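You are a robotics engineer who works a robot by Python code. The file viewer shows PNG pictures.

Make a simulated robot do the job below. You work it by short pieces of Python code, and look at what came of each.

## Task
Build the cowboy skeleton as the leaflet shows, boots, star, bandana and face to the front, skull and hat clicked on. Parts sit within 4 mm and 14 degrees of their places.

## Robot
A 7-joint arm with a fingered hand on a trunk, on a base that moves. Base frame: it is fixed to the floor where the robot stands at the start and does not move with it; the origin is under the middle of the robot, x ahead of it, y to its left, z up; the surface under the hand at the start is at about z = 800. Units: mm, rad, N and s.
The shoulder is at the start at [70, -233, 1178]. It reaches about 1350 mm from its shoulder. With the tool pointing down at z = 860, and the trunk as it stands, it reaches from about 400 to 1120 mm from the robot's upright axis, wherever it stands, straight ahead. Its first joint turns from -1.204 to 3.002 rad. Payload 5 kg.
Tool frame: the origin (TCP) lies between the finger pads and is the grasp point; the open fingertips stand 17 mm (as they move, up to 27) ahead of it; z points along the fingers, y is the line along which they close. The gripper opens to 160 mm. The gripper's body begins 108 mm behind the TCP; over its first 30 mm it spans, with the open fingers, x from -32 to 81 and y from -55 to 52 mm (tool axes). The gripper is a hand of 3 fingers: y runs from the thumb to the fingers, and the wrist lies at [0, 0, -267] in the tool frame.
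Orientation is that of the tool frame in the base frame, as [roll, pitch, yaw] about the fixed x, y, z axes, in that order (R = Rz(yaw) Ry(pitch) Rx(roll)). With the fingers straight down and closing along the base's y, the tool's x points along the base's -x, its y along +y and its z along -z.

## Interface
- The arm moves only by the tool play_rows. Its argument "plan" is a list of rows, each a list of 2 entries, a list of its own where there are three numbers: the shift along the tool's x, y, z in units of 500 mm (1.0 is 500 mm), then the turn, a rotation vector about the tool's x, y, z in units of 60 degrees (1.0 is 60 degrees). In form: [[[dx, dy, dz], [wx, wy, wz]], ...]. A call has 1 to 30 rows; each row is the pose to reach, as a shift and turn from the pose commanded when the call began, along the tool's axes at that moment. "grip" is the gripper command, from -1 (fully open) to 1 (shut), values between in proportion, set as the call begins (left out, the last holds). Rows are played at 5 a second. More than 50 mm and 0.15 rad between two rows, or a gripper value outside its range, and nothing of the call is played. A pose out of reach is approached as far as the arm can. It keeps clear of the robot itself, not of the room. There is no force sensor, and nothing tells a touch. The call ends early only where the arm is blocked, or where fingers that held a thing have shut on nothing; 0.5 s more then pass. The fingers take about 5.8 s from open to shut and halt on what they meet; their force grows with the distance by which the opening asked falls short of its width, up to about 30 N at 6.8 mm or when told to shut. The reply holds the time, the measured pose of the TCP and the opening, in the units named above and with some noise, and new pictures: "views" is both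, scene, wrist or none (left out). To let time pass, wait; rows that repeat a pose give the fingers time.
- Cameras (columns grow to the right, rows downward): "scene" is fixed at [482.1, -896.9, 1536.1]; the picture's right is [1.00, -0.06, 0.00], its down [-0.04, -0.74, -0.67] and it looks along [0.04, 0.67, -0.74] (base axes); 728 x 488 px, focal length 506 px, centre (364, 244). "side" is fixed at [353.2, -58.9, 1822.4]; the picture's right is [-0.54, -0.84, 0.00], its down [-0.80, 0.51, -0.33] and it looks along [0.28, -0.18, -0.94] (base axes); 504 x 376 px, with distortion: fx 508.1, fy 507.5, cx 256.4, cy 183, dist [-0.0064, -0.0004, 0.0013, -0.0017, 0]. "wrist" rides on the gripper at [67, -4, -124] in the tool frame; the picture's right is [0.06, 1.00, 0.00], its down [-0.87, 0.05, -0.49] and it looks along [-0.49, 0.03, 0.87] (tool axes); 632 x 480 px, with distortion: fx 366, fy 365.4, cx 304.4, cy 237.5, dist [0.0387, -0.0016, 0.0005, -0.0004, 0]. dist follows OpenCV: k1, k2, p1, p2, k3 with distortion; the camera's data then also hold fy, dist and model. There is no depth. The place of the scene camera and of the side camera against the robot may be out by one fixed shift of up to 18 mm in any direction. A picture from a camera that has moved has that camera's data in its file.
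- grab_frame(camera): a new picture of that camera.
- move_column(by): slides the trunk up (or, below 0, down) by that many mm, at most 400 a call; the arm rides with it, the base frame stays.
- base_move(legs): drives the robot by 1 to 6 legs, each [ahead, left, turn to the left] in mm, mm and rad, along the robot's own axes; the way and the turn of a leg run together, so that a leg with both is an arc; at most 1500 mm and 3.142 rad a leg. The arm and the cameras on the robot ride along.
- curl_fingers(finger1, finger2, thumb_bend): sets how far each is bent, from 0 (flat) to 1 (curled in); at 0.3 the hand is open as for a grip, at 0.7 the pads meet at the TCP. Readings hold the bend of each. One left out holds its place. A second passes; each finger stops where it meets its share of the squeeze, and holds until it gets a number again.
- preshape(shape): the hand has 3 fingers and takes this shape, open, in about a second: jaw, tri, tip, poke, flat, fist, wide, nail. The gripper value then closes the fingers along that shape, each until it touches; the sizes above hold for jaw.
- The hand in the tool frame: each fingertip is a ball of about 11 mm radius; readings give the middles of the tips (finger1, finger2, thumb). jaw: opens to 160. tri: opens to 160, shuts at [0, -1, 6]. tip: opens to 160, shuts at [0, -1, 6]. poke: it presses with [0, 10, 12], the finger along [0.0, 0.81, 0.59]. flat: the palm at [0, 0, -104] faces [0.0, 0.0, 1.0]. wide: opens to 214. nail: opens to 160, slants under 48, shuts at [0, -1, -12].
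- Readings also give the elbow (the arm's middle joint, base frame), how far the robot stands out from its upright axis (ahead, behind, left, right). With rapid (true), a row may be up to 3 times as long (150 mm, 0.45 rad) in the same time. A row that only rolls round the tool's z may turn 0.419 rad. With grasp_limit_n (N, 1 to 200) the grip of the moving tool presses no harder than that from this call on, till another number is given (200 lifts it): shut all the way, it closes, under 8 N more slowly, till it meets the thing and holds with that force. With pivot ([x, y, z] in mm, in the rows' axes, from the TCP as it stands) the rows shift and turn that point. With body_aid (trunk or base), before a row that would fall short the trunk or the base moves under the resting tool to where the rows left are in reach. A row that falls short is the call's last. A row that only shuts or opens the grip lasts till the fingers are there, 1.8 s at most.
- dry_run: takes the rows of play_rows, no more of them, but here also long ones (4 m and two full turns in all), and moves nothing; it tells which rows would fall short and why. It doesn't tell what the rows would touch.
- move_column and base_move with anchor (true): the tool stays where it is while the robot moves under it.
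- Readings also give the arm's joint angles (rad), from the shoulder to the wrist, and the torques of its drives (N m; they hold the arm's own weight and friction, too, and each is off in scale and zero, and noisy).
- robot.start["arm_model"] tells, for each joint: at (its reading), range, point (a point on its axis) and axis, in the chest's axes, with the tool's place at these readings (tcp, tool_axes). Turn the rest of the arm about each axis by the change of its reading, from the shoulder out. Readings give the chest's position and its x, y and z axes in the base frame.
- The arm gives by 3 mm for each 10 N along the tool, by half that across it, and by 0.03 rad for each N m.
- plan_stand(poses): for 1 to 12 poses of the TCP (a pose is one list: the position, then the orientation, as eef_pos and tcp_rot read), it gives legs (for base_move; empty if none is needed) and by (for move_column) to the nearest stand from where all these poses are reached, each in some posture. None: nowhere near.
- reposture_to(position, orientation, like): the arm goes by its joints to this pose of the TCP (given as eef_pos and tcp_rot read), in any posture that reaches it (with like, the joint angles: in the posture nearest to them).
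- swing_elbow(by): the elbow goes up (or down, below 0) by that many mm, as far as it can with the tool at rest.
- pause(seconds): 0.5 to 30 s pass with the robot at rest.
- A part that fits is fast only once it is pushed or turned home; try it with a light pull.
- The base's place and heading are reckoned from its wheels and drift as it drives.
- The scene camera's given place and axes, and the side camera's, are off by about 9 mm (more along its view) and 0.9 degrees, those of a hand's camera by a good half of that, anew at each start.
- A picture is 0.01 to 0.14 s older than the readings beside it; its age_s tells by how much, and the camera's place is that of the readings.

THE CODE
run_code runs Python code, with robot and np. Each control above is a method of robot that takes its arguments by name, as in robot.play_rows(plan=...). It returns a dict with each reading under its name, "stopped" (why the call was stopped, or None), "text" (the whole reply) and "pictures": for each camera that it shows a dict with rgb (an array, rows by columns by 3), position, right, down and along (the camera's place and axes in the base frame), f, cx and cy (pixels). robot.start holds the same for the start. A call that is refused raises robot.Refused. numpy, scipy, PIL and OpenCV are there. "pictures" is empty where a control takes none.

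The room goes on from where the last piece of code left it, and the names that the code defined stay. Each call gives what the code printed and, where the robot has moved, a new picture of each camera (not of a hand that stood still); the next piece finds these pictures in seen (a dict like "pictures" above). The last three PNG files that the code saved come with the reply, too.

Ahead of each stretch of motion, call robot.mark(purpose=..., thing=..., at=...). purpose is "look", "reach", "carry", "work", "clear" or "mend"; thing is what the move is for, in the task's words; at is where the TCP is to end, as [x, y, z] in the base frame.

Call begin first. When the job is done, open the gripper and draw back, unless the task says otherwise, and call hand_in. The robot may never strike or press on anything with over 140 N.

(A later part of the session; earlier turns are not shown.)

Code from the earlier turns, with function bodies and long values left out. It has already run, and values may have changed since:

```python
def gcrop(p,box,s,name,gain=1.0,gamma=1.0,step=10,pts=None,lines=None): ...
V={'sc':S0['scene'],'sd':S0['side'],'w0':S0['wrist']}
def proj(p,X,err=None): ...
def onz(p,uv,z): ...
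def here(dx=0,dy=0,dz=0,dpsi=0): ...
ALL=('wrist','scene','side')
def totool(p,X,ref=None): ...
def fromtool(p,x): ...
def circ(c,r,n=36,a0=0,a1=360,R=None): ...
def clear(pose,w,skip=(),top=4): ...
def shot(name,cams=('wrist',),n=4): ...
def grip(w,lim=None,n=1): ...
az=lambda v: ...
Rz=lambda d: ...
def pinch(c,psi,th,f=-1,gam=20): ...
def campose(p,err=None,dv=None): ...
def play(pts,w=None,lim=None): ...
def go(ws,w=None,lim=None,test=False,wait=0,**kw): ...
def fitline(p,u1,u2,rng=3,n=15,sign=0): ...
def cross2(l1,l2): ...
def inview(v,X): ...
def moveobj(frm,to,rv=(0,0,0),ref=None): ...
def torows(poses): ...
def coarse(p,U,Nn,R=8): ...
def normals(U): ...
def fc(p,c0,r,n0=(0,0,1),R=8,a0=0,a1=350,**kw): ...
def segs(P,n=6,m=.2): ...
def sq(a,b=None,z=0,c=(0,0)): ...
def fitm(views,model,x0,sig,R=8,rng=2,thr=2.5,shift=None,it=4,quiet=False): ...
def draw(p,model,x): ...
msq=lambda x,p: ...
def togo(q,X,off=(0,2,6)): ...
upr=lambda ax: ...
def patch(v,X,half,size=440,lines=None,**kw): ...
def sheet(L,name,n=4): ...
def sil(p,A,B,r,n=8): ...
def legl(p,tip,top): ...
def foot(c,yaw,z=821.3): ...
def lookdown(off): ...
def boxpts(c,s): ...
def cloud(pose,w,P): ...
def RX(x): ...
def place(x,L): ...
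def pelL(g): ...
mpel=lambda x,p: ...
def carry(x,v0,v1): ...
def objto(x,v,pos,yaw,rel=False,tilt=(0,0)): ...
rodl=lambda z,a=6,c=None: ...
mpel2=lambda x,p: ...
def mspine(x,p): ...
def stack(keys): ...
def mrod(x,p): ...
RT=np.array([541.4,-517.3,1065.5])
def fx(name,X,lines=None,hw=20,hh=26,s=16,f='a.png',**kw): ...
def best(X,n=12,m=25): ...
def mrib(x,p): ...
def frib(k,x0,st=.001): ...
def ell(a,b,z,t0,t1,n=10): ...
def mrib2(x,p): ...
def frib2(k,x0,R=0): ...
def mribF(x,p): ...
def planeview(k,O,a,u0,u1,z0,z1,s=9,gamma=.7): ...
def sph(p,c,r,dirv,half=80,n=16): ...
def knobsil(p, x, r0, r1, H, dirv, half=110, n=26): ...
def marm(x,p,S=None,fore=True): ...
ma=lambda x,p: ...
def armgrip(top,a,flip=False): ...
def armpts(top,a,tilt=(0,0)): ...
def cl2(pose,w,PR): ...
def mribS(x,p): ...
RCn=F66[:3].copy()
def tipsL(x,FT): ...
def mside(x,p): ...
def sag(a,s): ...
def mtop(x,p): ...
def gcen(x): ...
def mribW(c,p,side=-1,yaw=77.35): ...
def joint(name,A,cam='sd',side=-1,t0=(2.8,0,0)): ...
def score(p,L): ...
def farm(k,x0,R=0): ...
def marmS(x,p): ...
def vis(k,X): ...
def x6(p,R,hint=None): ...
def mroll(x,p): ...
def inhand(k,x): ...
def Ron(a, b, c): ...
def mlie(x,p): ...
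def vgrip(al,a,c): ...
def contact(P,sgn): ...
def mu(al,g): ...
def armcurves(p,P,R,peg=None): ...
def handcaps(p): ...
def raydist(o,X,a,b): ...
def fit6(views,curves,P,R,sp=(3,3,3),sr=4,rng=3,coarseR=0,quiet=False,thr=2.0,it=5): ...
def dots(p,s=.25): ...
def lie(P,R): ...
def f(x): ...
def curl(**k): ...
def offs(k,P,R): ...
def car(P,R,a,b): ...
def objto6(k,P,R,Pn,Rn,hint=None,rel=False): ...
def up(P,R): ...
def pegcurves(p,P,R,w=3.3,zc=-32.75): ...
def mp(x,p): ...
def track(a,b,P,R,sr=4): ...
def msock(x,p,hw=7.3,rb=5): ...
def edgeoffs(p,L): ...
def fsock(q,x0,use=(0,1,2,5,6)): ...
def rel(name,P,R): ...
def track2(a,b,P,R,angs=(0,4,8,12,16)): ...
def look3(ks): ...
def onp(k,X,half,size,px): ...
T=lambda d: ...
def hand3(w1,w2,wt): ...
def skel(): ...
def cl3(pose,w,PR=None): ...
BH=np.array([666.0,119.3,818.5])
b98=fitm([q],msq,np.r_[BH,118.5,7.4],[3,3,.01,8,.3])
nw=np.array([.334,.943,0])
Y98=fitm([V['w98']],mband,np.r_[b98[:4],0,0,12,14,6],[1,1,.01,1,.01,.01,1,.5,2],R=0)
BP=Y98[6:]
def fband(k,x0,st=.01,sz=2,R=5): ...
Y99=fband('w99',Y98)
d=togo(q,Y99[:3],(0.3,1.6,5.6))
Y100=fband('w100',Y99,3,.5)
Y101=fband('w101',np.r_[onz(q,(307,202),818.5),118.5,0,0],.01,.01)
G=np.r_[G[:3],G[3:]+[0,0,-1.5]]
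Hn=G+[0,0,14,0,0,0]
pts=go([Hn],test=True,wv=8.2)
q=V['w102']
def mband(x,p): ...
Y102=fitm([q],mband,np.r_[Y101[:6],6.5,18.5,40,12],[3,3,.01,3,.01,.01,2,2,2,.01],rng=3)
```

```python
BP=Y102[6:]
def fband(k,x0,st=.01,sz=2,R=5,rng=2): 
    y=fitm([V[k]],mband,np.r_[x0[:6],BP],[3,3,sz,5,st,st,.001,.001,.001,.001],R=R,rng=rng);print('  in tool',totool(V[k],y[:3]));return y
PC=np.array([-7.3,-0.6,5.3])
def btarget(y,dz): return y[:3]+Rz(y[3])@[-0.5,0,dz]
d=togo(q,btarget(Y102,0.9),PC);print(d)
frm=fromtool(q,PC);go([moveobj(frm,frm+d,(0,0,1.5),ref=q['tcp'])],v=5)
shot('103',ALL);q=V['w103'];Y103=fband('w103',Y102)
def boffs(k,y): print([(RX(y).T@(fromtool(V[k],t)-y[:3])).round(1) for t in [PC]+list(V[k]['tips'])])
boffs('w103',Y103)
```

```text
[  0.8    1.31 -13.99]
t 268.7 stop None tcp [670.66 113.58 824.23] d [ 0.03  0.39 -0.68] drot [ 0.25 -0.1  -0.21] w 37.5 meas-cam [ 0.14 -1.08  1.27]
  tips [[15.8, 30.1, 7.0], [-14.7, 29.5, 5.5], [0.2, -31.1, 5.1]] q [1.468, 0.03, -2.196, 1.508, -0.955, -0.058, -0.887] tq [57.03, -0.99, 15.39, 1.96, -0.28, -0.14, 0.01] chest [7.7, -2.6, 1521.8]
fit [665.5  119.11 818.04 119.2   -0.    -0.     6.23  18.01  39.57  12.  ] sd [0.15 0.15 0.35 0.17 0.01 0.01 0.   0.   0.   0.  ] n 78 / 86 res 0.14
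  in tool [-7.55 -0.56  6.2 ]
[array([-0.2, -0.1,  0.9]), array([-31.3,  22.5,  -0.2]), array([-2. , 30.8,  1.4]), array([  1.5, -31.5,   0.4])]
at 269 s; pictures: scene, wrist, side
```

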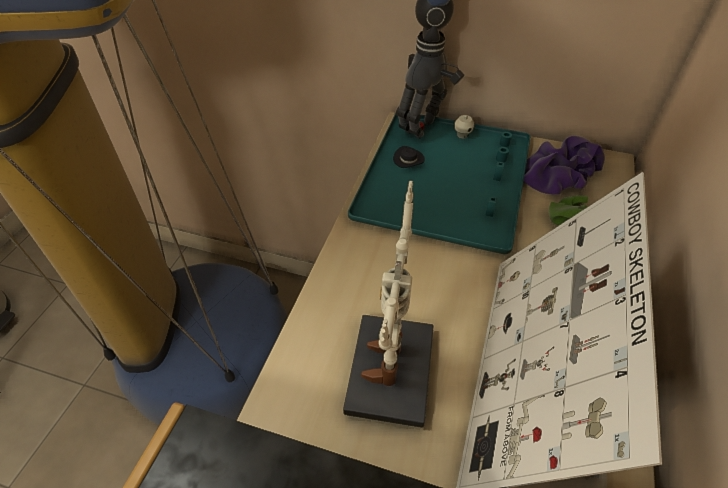

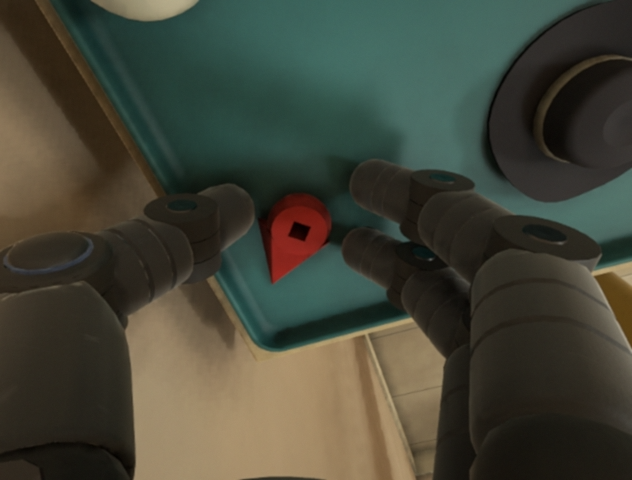

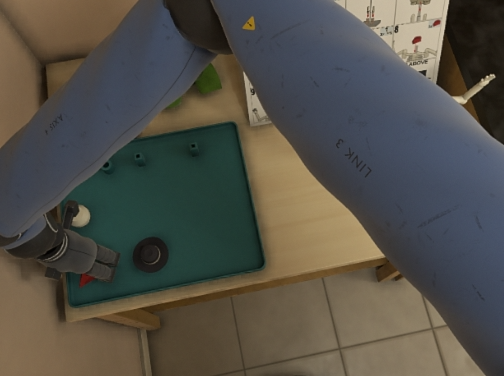

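```python
grip(14.5,4)
shot('104');q=V['w104'];Y104=fband('w104',Y103,4,.5);boffs('w104',Y104)
gcrop(q,(220,150,400,300),6,'a.png',step=20,gamma=.7,lines=draw(q,mband,Y104))
```

```text
t 270.2 stop None tcp [670.84 113.41 824.41] d [ 0.21  0.22 -0.5 ] drot [ 0.26 -0.13 -0.22] w 17.5 meas-cam [ 0.06 -1.01  1.29]
  tips [[15.1, 15.6, 4.4], [-15.4, 21.0, 6.4], [0.5, -19.2, 3.6]] q [1.468, 0.03, -2.196, 1.508, -0.955, -0.058, -0.887] tq [56.57, -0.87, 15.94, 2.08, -0.2, -0.07, -0.04] chest [7.7, -2.6, 1521.8]
fit [664.72 118.31 818.49 116.92   0.19  -1.35   6.23  18.01  39.57  12.  ] sd [0.18 0.16 0.42 0.29 0.38 0.4  0.   0.   0.   0.  ] n 71 / 86 res 0.12
  in tool [-7.8   0.57  5.94]
[array([-0.1, -1.3,  0.6]), array([-26.6,   6.5,   1.8]), array([ 0.4, 21.8,  0.5]), array([ -1.3, -21.5,   1.4])]
at 270 s; pictures: scene, wrist, side, a.png
```

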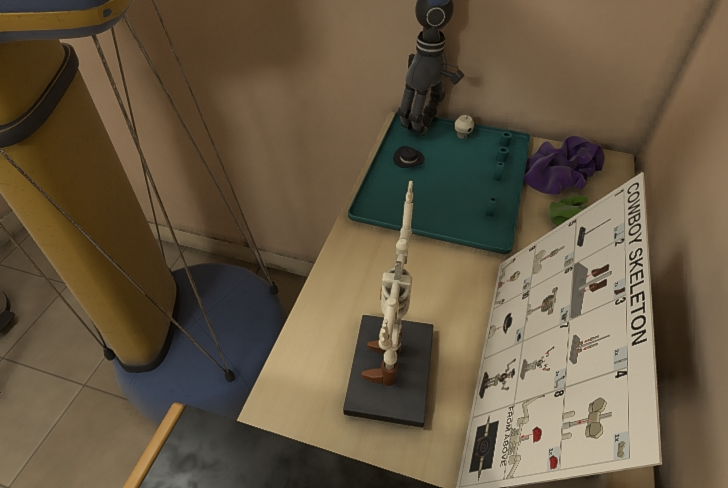

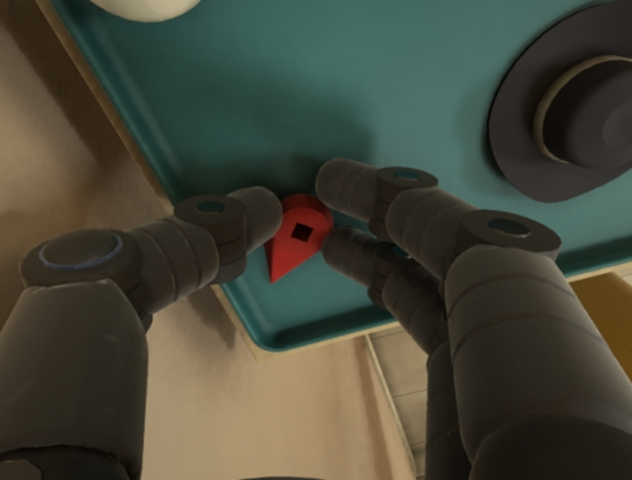

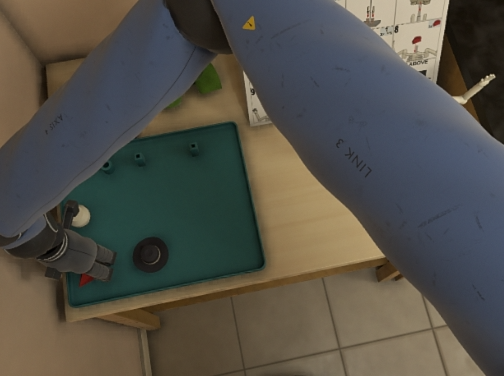

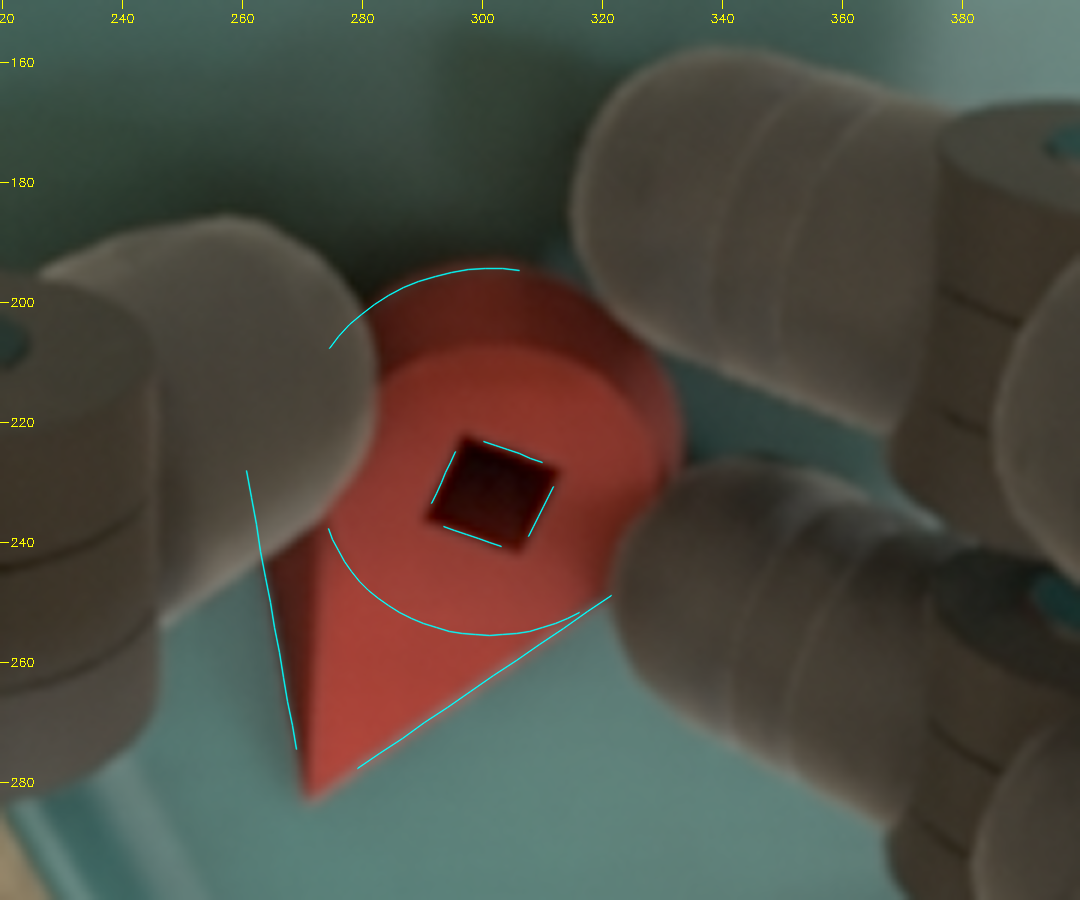

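```python
robot.mark(purpose='carry',thing='bandana',at=[548.0,-519.0,1066.0])
go([here(-1,-3,14)],v=4.5)
shot('105',ALL);q=V['w105'];x0=carry(Y104[:6],V['w104'],q);print(x0);Y105=fband('w105',x0,4,.5);boffs('w105',Y105)
gcrop(q,(220,150,400,300),6,'a.png',step=20,gamma=.7,lines=draw(q,mband,Y105))
```

```text
t 271.9 stop None tcp [668.99 110.04 839.82] d [-0.64 -0.15  0.91] drot [ 0.21 -0.19 -0.27] w 17.3 meas-cam [-0.09 -0.24 -0.02]
  tips [[15.0, 15.2, 4.6], [-14.8, 19.4, 6.0], [0.5, -19.2, 3.6]] q [1.485, 0.042, -2.187, 1.539, -0.967, -0.058, -0.874] tq [56.4, -0.12, 16.15, 1.79, -0.22, -0.04, -0.06] chest [7.7, -2.7, 1521.8]
[662.88 114.94 833.89 116.88   0.14  -1.41]
fit [663.23 114.94 834.24 116.87   0.69  -2.82   6.23  18.01  39.57  12.  ] sd [0.16 0.15 0.39 0.29 0.38 0.39 0.   0.   0.   0.  ] n 73 / 86 res 0.16
  in tool [-7.55  0.34  5.59]
[array([ 0.1, -1. ,  0.2]), array([-26.2,   6.5,   1.3]), array([ 0.5, 20.4,  1. ]), array([ -1.1, -21.2,   0.5])]
at 272 s; pictures: scene, wrist, side, a.png
```

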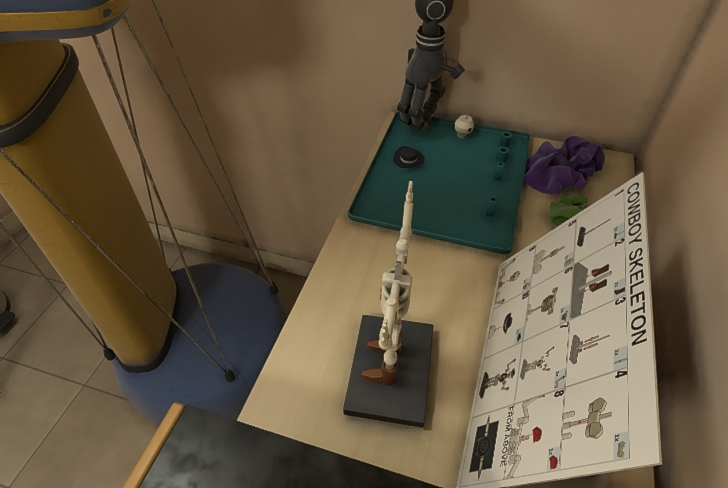

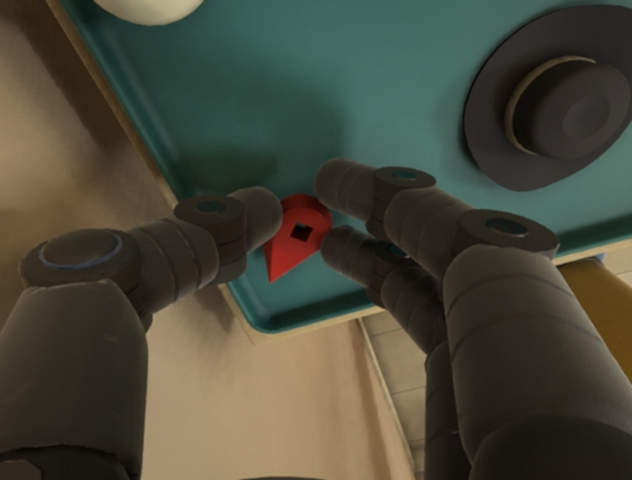

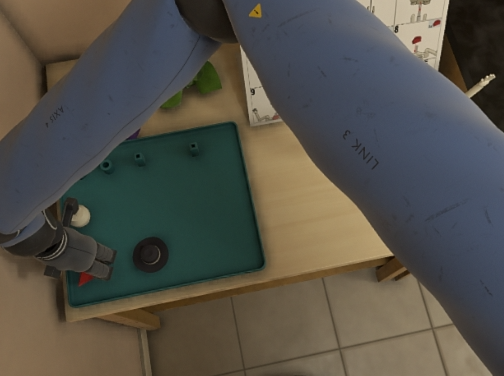

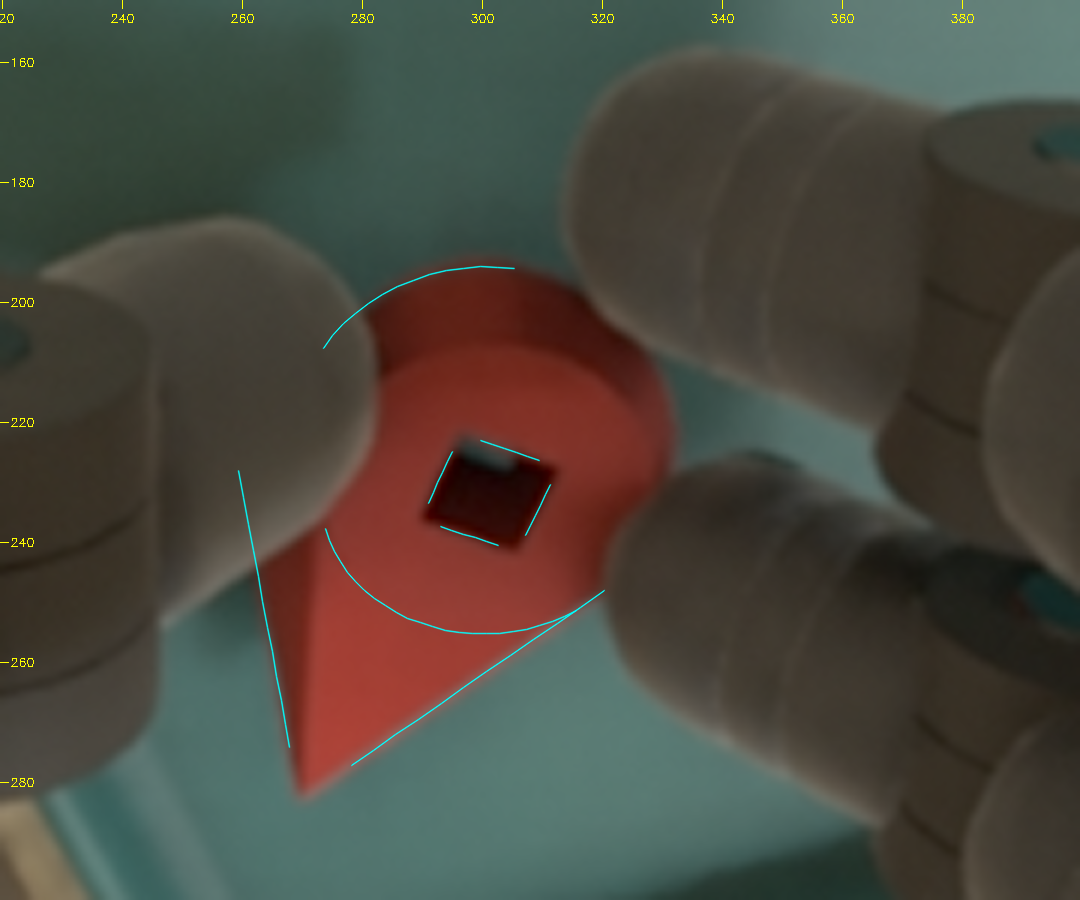

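```python
def mband(x,p):
    a=az(campose(p)[0]-x[:3])-x[3]
    L=[c for c in sq(7.5) if c[:,0].mean()>-3]+[circ((0,0,0),11.95,14,150,215),circ((0,0,-7.98),14.1,8,a-12,a+22),circ((0,0,-7.),14.1,8,a-85,a-50)]
    for s in(1,-1):L+=[segs([(x[6],s*x[7],-x[9]),(x[8],0,-x[9])],16,.08)[0][5:]]
    return place(x,L)
Ya=fband('w103',Y103,4,.5,0);Yb=fband('w104',Y104,4,.5,0);Y105=fband('w105',Y105,4,.5,0)
X6=Y105[:6].copy();X6[4:]-=Ya[4:6];print(X6)
H=objto(X6,q,RT+[-.5,-1,12+16],167.3);print(H)
ws=[np.r_[650,20,935,322,0,-1.5],np.r_[590,-420,1140,H[3]-4,H[4:]],np.r_[H[:3]+[10,22,22],H[3:]],H]
pts=go(ws,test=True,v=[30,38,30,15])
print([cl3(p,16) for p in pts[-12:]],[cl3(H-[0,0,z,0,0,0],w) for z in(30,34) for w in(16,24)])
gcrop(q,(220,150,400,300),6,'a.png',step=20,gamma=.7,lines=draw(q,mband,Y105))
```

```text
fit [665.62 119.1  818.38 119.5   -0.41  -0.34   6.23  18.01  39.57  12.  ] sd [0.15 0.11 0.36 0.31 0.31 0.44 0.   0.   0.   0.  ] n 70 / 70 res 0.11
  in tool [-7.45 -0.63  5.85]
fit [664.87 118.26 818.94 117.06  -0.21  -1.47   6.23  18.01  39.57  12.  ] sd [0.17 0.12 0.38 0.31 0.31 0.44 0.   0.   0.   0.  ] n 70 / 70 res 0.11
  in tool [-7.66  0.52  5.49]
fit [663.22 115.06 834.33 117.09   0.52  -3.05   6.23  18.01  39.57  12.  ] sd [0.16 0.12 0.38 0.3  0.32 0.44 0.   0.   0.   0.  ] n 70 / 70 res 0.13
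  in tool [-7.65  0.26  5.5 ]
[663.22 115.06 834.33 117.09   0.92  -2.71]
[ 548.55 -516.83 1098.8   366.32    1.33   -3.77]
25 rows: every row is in reach
[(85.0, 'f-15m'), (58.8, 'f-15m'), (33.4, 'f-15d'), (17.6, 'f-15d'), (11.5, 'f-15d'), (22.6, 'td'), (18.9, 'td'), (30.2, 'td'), (36.2, 'f-15d'), (27.9, 'f-15d'), (23.3, 'td'), (19.8, 'td')] [(3.8, 'td'), (7.6, 'td'), (3.8, 'td'), (5.8, 'td')]
at 272 s; pictures: scene, wrist, side, a.png
```

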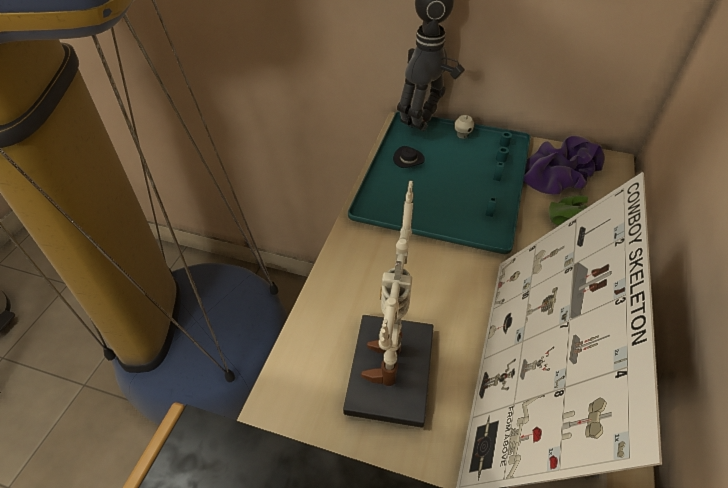

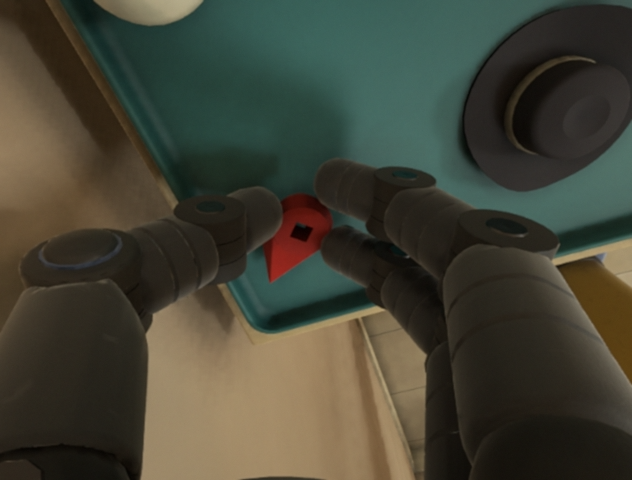

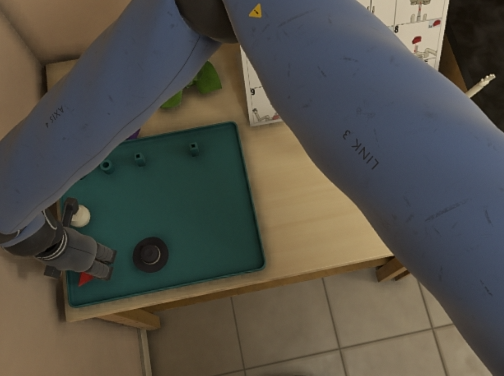

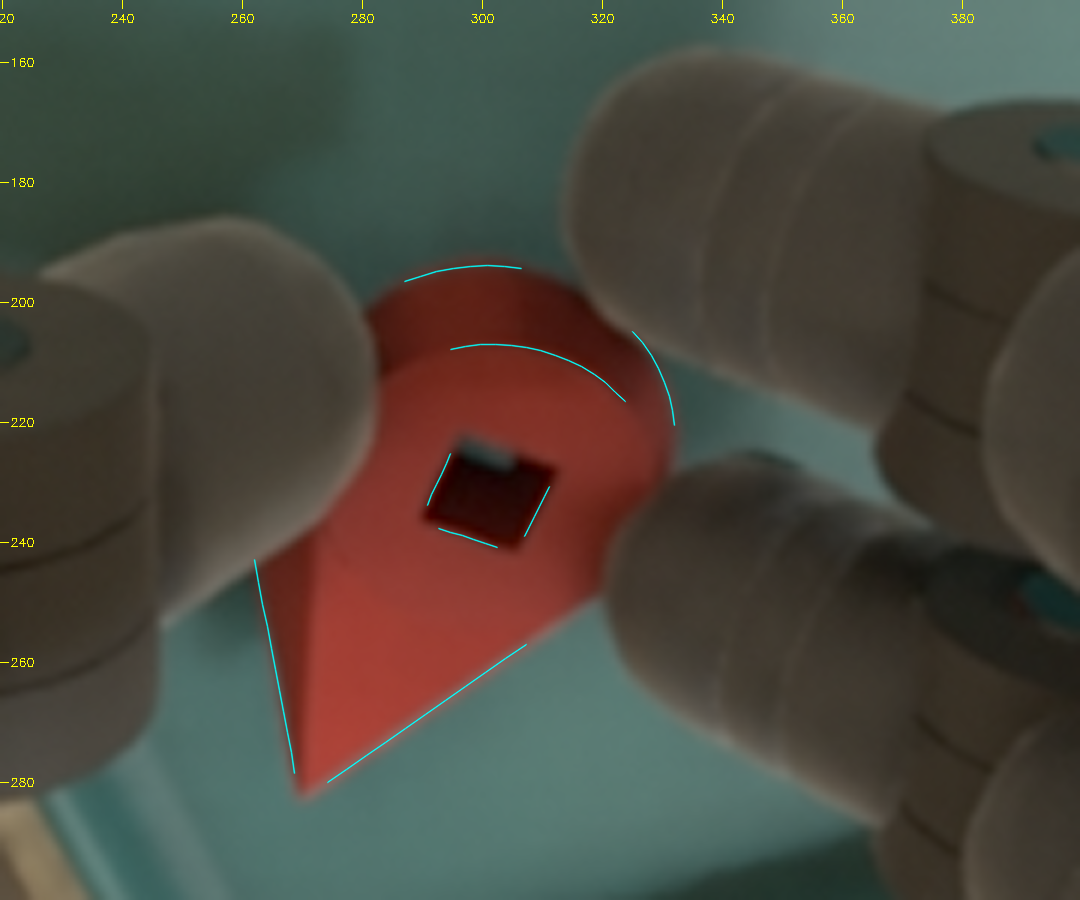

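```python
ws[1]=np.r_[595,-405,1148,H[3]-4,H[4:]]
go(ws,v=[30,38,30,15])
shot('106',ALL);q=V['w106'];x0=carry(Y105[:6],V['w105'],q);print(x0);Y106=fband('w106',x0,4,.5,3);boffs('w106',Y106)
ML=lambda t:msq(np.r_[RT-t,77.2,4],0)+msq(np.r_[np.r_[RT[:2],RCn[2]]-t,77.2,6.8],0)
gcrop(q,(220,120,400,300),5,'a.png',step=20,gamma=.9,lines=draw(q,mband,Y106)+[proj(q,c) for c in ML(0)])
outl=lambda y:place(y,sq(7.5)+[circ((0,0,0),11.95),np.array([(6.2,18,-12),(39.6,0,-12),(6.2,-18,-12)])])
sheet([patch(k,RT+[-8,0,15],45,700,gamma=.8,lines=outl(Y106)+ML(0)) for k in('sc106','sd106')],'b.png')
```

```text
t 277.9 stop None tcp [ 548.03 -515.23 1099.84] d [-0.53  1.6   1.04] drot [-0.06  0.01 -0.24] w 17.3 meas-cam [ 0.07 -1.97 -0.54]
  tips [[15.0, 15.2, 4.6], [-14.8, 19.4, 6.0], [0.5, -19.2, 3.6]] q [2.093, 1.262, -2.344, 2.15, -1.325, -0.061, -2.421] tq [30.38, -20.14, 16.01, 1.57, -0.33, -0.18, -0.02] chest [4.0, -8.6, 1519.2]
[ 540.37 -516.67 1094.54  167.07   -0.06   -0.52]
fit [ 540.22 -516.76 1094.1   166.77    0.06   -0.57    6.23   18.01   39.57   12.  ] sd [0.2  0.08 0.39 0.3  0.52 0.25 0.   0.   0.   0.  ] n 70 / 70 res 0.12
  in tool [-7.79  0.29  5.95]
[array([-0.2, -1.1,  0.6]), array([-26.5,   6.4,   1.6]), array([ 0.3, 20.3,  1.5]), array([ -1.4, -21.3,   0.8])]
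at 278 s; pictures: scene, wrist, side, a.png, b.png
```

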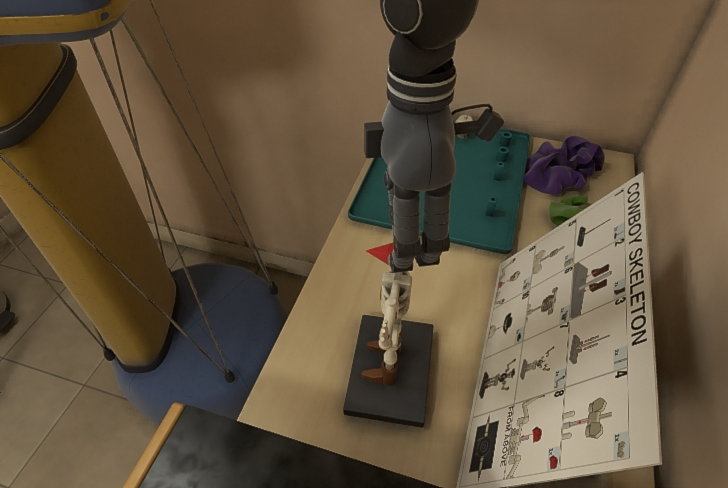

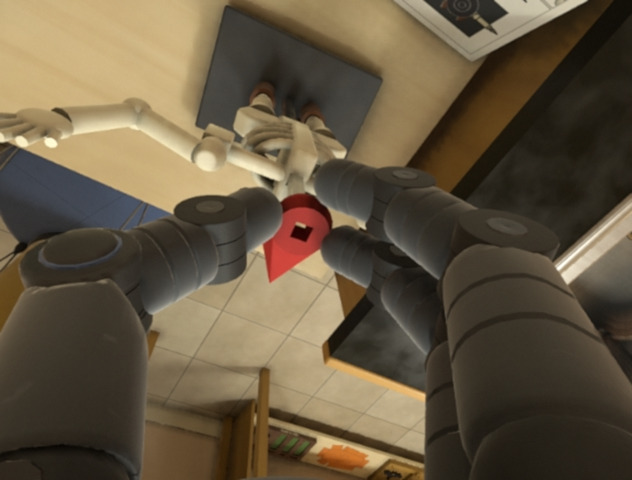

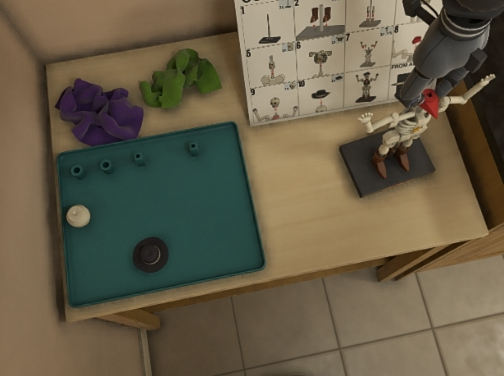

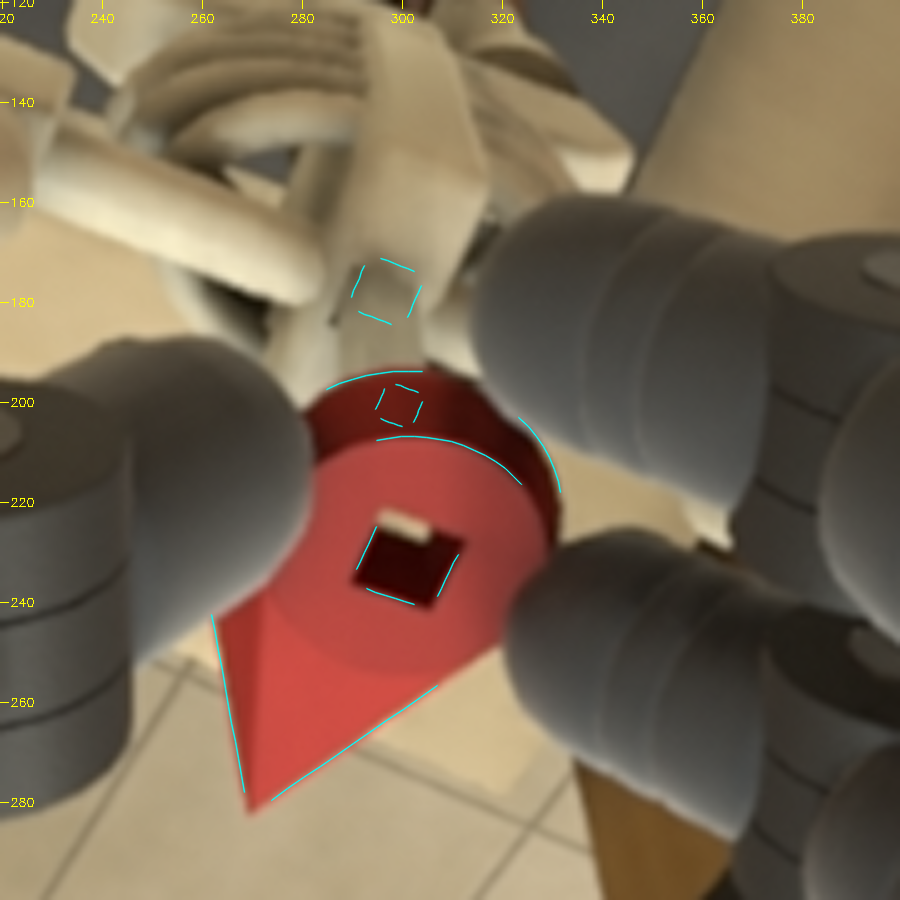

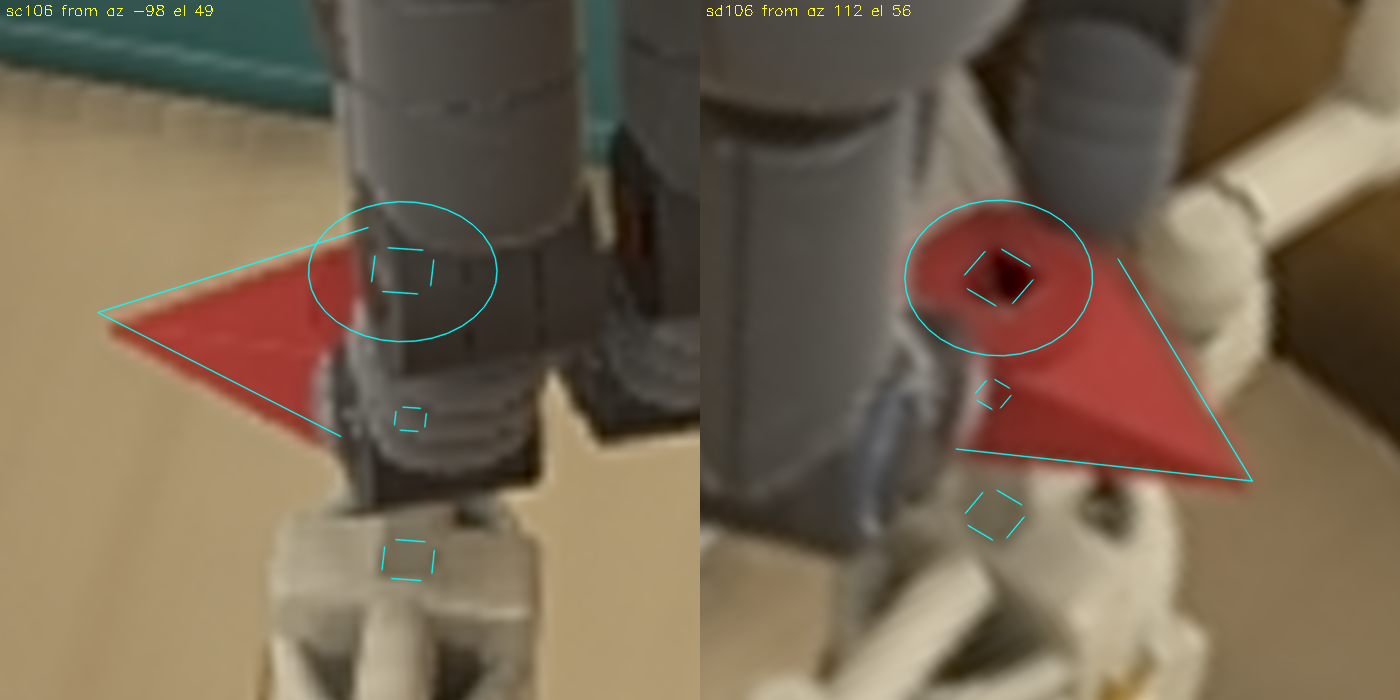

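```python
def mbF(y,p):
    L=[segs([(6.23,s*18.0,-12),(39.57,0,-12)],16,.12)[0][4:] for s in(1,-1)]
    return place(y,L+(sq(7.5) if p['cam']=='side' else []))
def rodW(t,p):
    b=np.r_[RT[:2],RCn[2]]-t;R=Rz(167.2);Z=np.linspace(2,16,10)[:,None]*np.array([0,0,1.])
    return [b+c@R.T for c in segs([(-3.5,3.4,0),(-3.5,-3.4,0)],8)+[np.array([-3.4,3.4,0])+Z,np.array([3.4,-3.4,0])+Z*.7]]
def bj(name,Y,t0=(0,0,-2)):
    t=fitm([V['sc'+name],V['sd'+name]],lambda t,p:mbF(Y[:6]+np.r_[t,0,0,0],p),t0,[3,3,3],R=0,rng=2.5)
    tw=fitm([V['w'+name]],rodW,t,[3,3,.01],R=0,rng=2.5,thr=1.5)
    b=Y[:3]-12*RX(Y)[:,2];print('bottom-rod fixed',b+t-RT,'wrist',b+tw-RT)
    sheet([patch(k+name,RT+[-8,0,15],40,600,gamma=.8,lines=mbF(Y[:6]+np.r_[t,0,0,0],V[k+name])) for k in('sc','sd')]+[patch('w'+name,RT-[0,0,10],22,600,lines=rodW(tw,0))],'a.png');return t
t=bj('106',Y106)
```

```text
fit [-0.36 -0.65 -2.18] sd [0.17 0.12 0.15] n 72 / 72 res 0.2
fit [-1.81 -2.03 -2.18] sd [0.13 0.09 0.01] n 28 / 28 res 0.38
bottom-rod fixed [-1.43 -0.1  14.42] wrist [-2.87 -1.48 14.42]
at 278 s; pictures: a.png
```

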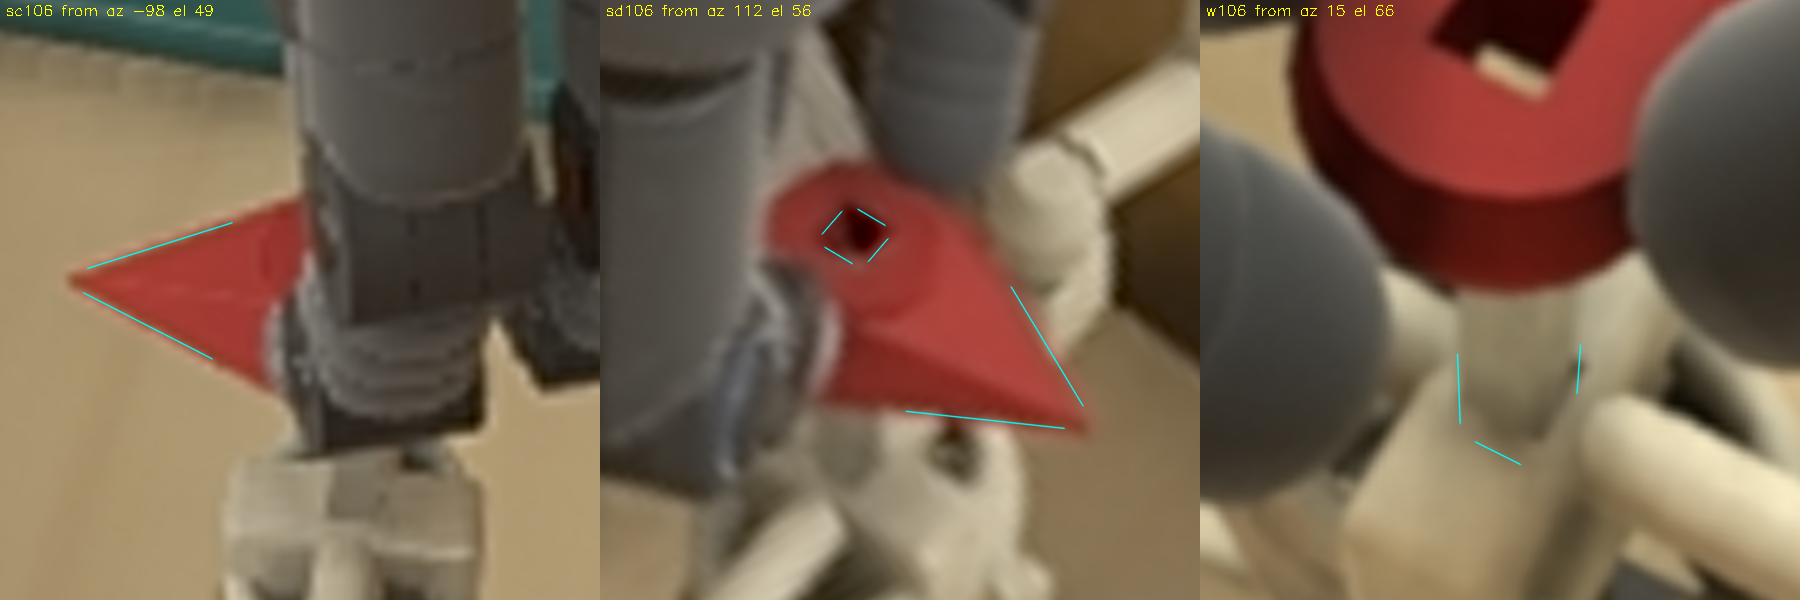

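```python
go([here(0.9,0.4,-12,0.4)],v=5)
shot('107',ALL);q=V['w107'];Y107=fband('w107',carry(Y106[:6],V['w106'],q),4,.3,0)
t=bj('107',Y107,t)
```

```text
t 279.2 stop None tcp [ 547.75 -514.98 1088.01] d [-1.7   1.45  1.21] drot [-0.02  0.16 -0.21] w 17.3 meas-cam [ 1.65 -2.72 -1.61]
  tips [[15.0, 15.2, 4.6], [-14.8, 19.4, 6.0], [0.5, -19.2, 3.6]] q [2.066, 1.255, -2.346, 2.14, -1.304, -0.075, -2.435] tq [31.31, -18.04, 16.42, 1.76, -0.2, -0.28, -0.03] chest [4.1, -8.5, 1519.1]
fit [ 539.84 -516.59 1082.12  167.15    0.11   -0.34    6.23   18.01   39.57   12.  ] sd [0.15 0.06 0.27 0.29 0.51 0.22 0.   0.   0.   0.  ] n 70 / 70 res 0.13
  in tool [-7.89  0.3   6.13]
fit [ 1.68 -1.26 -3.17] sd [0.17 0.13 0.17] n 72 / 72 res 0.2
fit [-0.27 -2.78 -3.17] sd [0.13 0.1  0.01] n 28 / 28 res 0.57
bottom-rod fixed [ 0.2  -0.53  1.45] wrist [-1.75 -2.04  1.45]
at 279 s; pictures: scene, wrist, side, a.png
```

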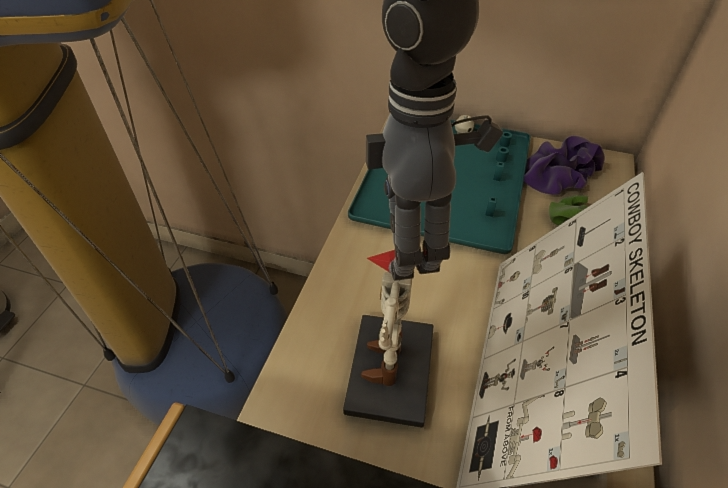

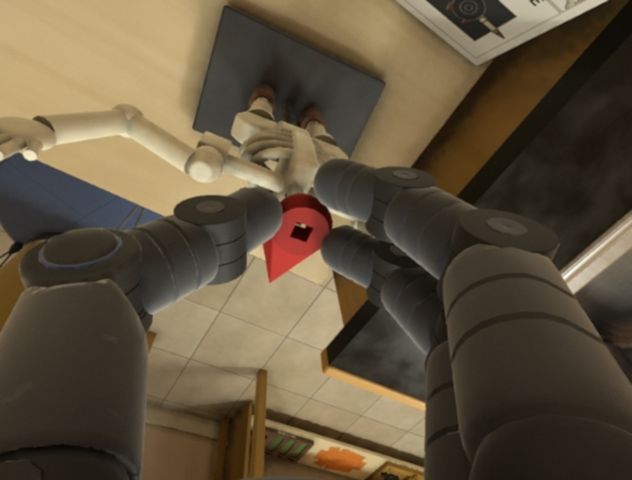

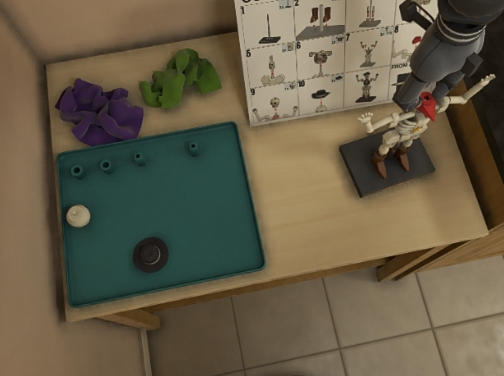

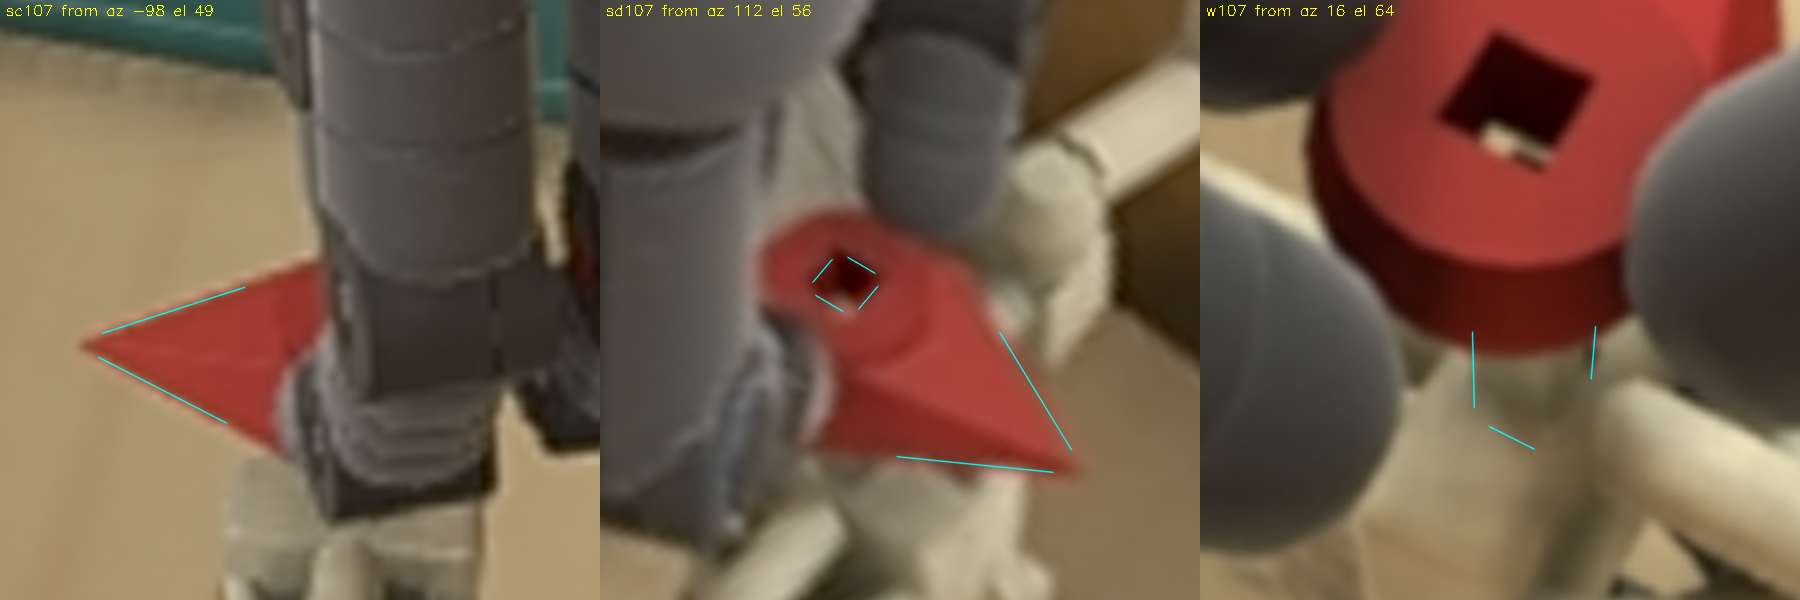

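```python
go([here(-0.4,0.4,-1),here(-0.4,0.4,-6.5)],v=[1.2,2],blend=.3,ramp=1)
shot('108');q=V['w108'];Y108=fband('w108',carry(Y107[:6],V['w107'],q),4,.3,0,3)
gcrop(q,(220,150,400,300),5,'b.png',step=20,gamma=.8,lines=draw(q,mband,Y108))
assert np.abs(Y108[4:6]).max()<3 and np.linalg.norm(totool(q,Y108[:3])-totool(V['w107'],Y107[:3]))<.8
go([here(0,0,-14)],v=4,ramp=1.5)
shot('109',ALL);q=V['w109'];Y109=fband('w109',carry(Y108[:6],V['w108'],q),4,.3,0,3)
t=bj('109',Y109,t);print([cl3(here(0,0,-z),w) for z in(3,6,9) for w in(17,24)])
```

```text
t 280.6 stop None tcp [ 550.31 -514.55 1081.12] d [1.26 1.48 0.82] drot [-0.02  0.   -0.14] w 17.3 meas-cam [-0.51 -1.45  0.18]
  tips [[15.0, 15.2, 4.6], [-14.8, 19.4, 6.0], [0.5, -19.2, 3.6]] q [2.028, 1.26, -2.307, 2.136, -1.312, -0.084, -2.435] tq [31.15, -17.61, 16.86, 1.33, -0.03, -0.47, -0.01] chest [4.4, -9.9, 1517.3]
fit [ 542.02 -516.15 1074.83  167.15    0.88    3.67    6.23   18.01   39.57   12.  ] sd [0.14 0.06 0.26 0.27 0.51 0.23 0.   0.   0.   0.  ] n 70 / 70 res 0.12
  in tool [-8.28  0.21  6.5 ]
Traceback (most recent call last):
  File "code157", line 4, in <module>
    assert np.abs(Y108[4:6]).max()<3 and np.linalg.norm(totool(q,Y108[:3])-totool(V['w107'],Y107[:3]))<.8
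           ^^^^^^^^^^^^^^^^^^^^^^^^^^^^^^^^^^^^^^^^^^^^^^^^^^^^^^^^^^^^^^^^^^^^^^^^^^^^^^^^^^^^^^^^^^^^^^
AssertionError
at 281 s; pictures: scene, wrist, side, b.png
```

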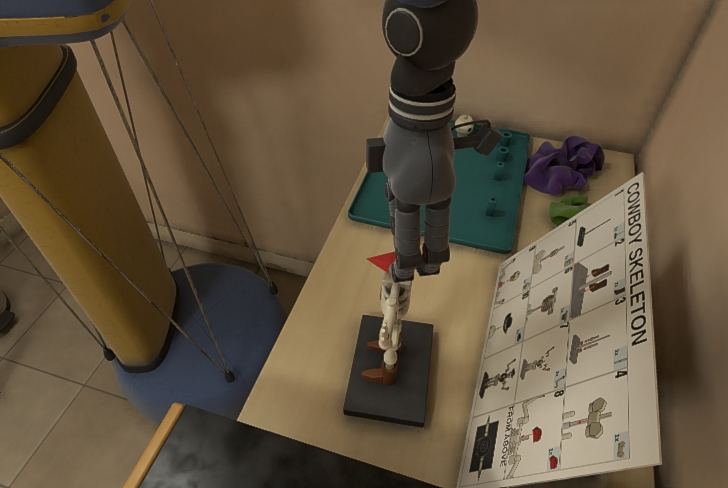

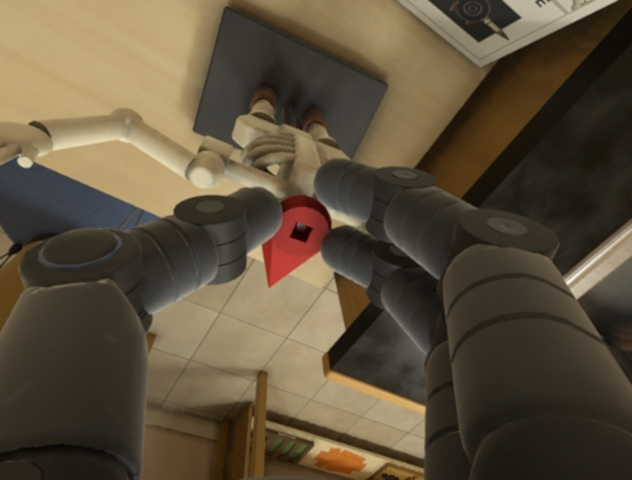

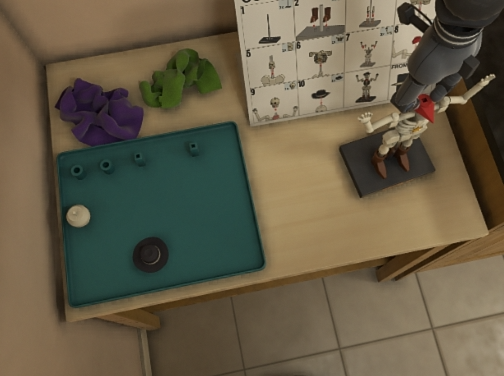

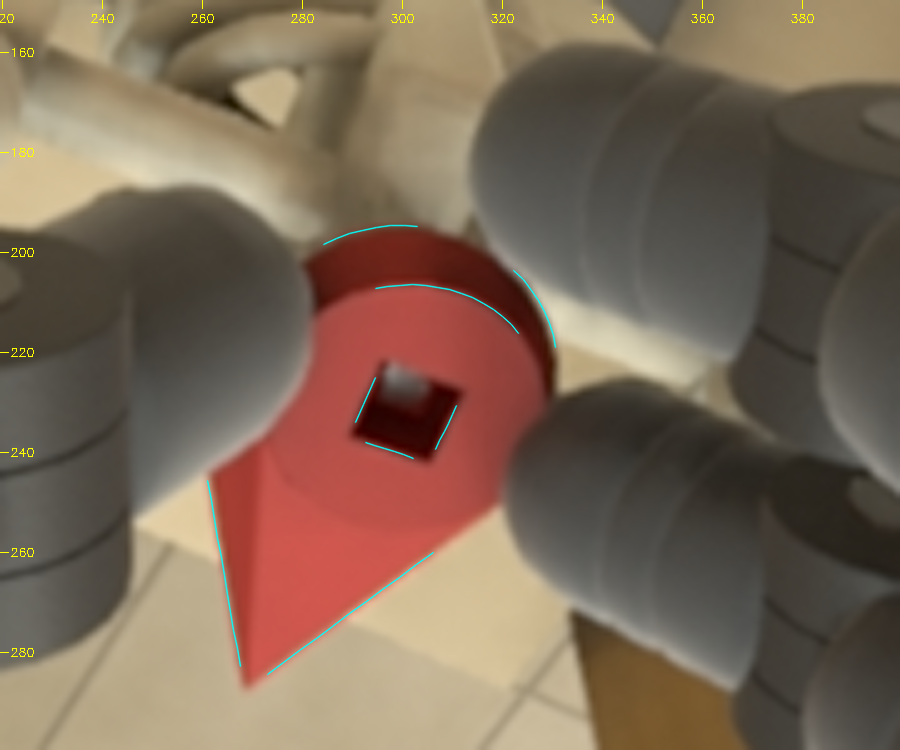

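```python
go([here(-0.8,0.15,-1),here(-0.8,0.15,-13)],v=[1.2,3],blend=.3,ramp=1)
shot('109',ALL);q=V['w109'];x0=carry(Y108[:6],V['w108'],q);x0[4:]*=.5;Y109=fband('w109',x0,4,.3,0,4)
t=bj('109',Y109,t);print([cl3(here(0,0,-z),w) for z in(3,6,9) for w in(17,25)])
gcrop(q,(220,150,400,300),5,'b.png',step=20,gamma=.8,lines=draw(q,mband,Y109))
```

```text
t 282.4 stop None tcp [ 549.16 -513.93 1067.67] d [0.91 1.95 0.37] drot [-0.07  0.12 -0.16] w 17.3 meas-cam [ 0.24 -2.57  0.23]
  tips [[15.0, 15.2, 4.6], [-14.8, 19.4, 6.0], [0.5, -19.2, 3.6]] q [2.0, 1.257, -2.311, 2.129, -1.29, -0.103, -2.44] tq [31.17, -15.85, 16.53, 2.01, -0.14, -0.19, 0.01] chest [4.4, -9.6, 1517.3]
fit [ 541.06 -515.49 1061.37  167.21    0.06    0.47    6.23   18.01   39.57   12.  ] sd [0.14 0.07 0.28 0.3  0.52 0.23 0.   0.   0.   0.  ] n 70 / 70 res 0.14
  in tool [-8.07  0.18  6.53]
fit [-0.08 -0.61 -2.21] sd [0.19 0.13 0.17] n 72 / 72 res 0.16
fit [ 2.89  0.7  -2.21] sd [0.13 0.11 0.01] n 23 / 28 res 0.43
bottom-rod fixed [ -0.52   1.22 -18.34] wrist [  2.46   2.52 -18.34]
[(5.0, 'f-15d'), (4.5, 'td'), (5.0, 'f-15d'), (2.8, 'td'), (4.1, 'td'), (1.2, 'td')]
at 282 s; pictures: scene, wrist, side, a.png, b.png
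```

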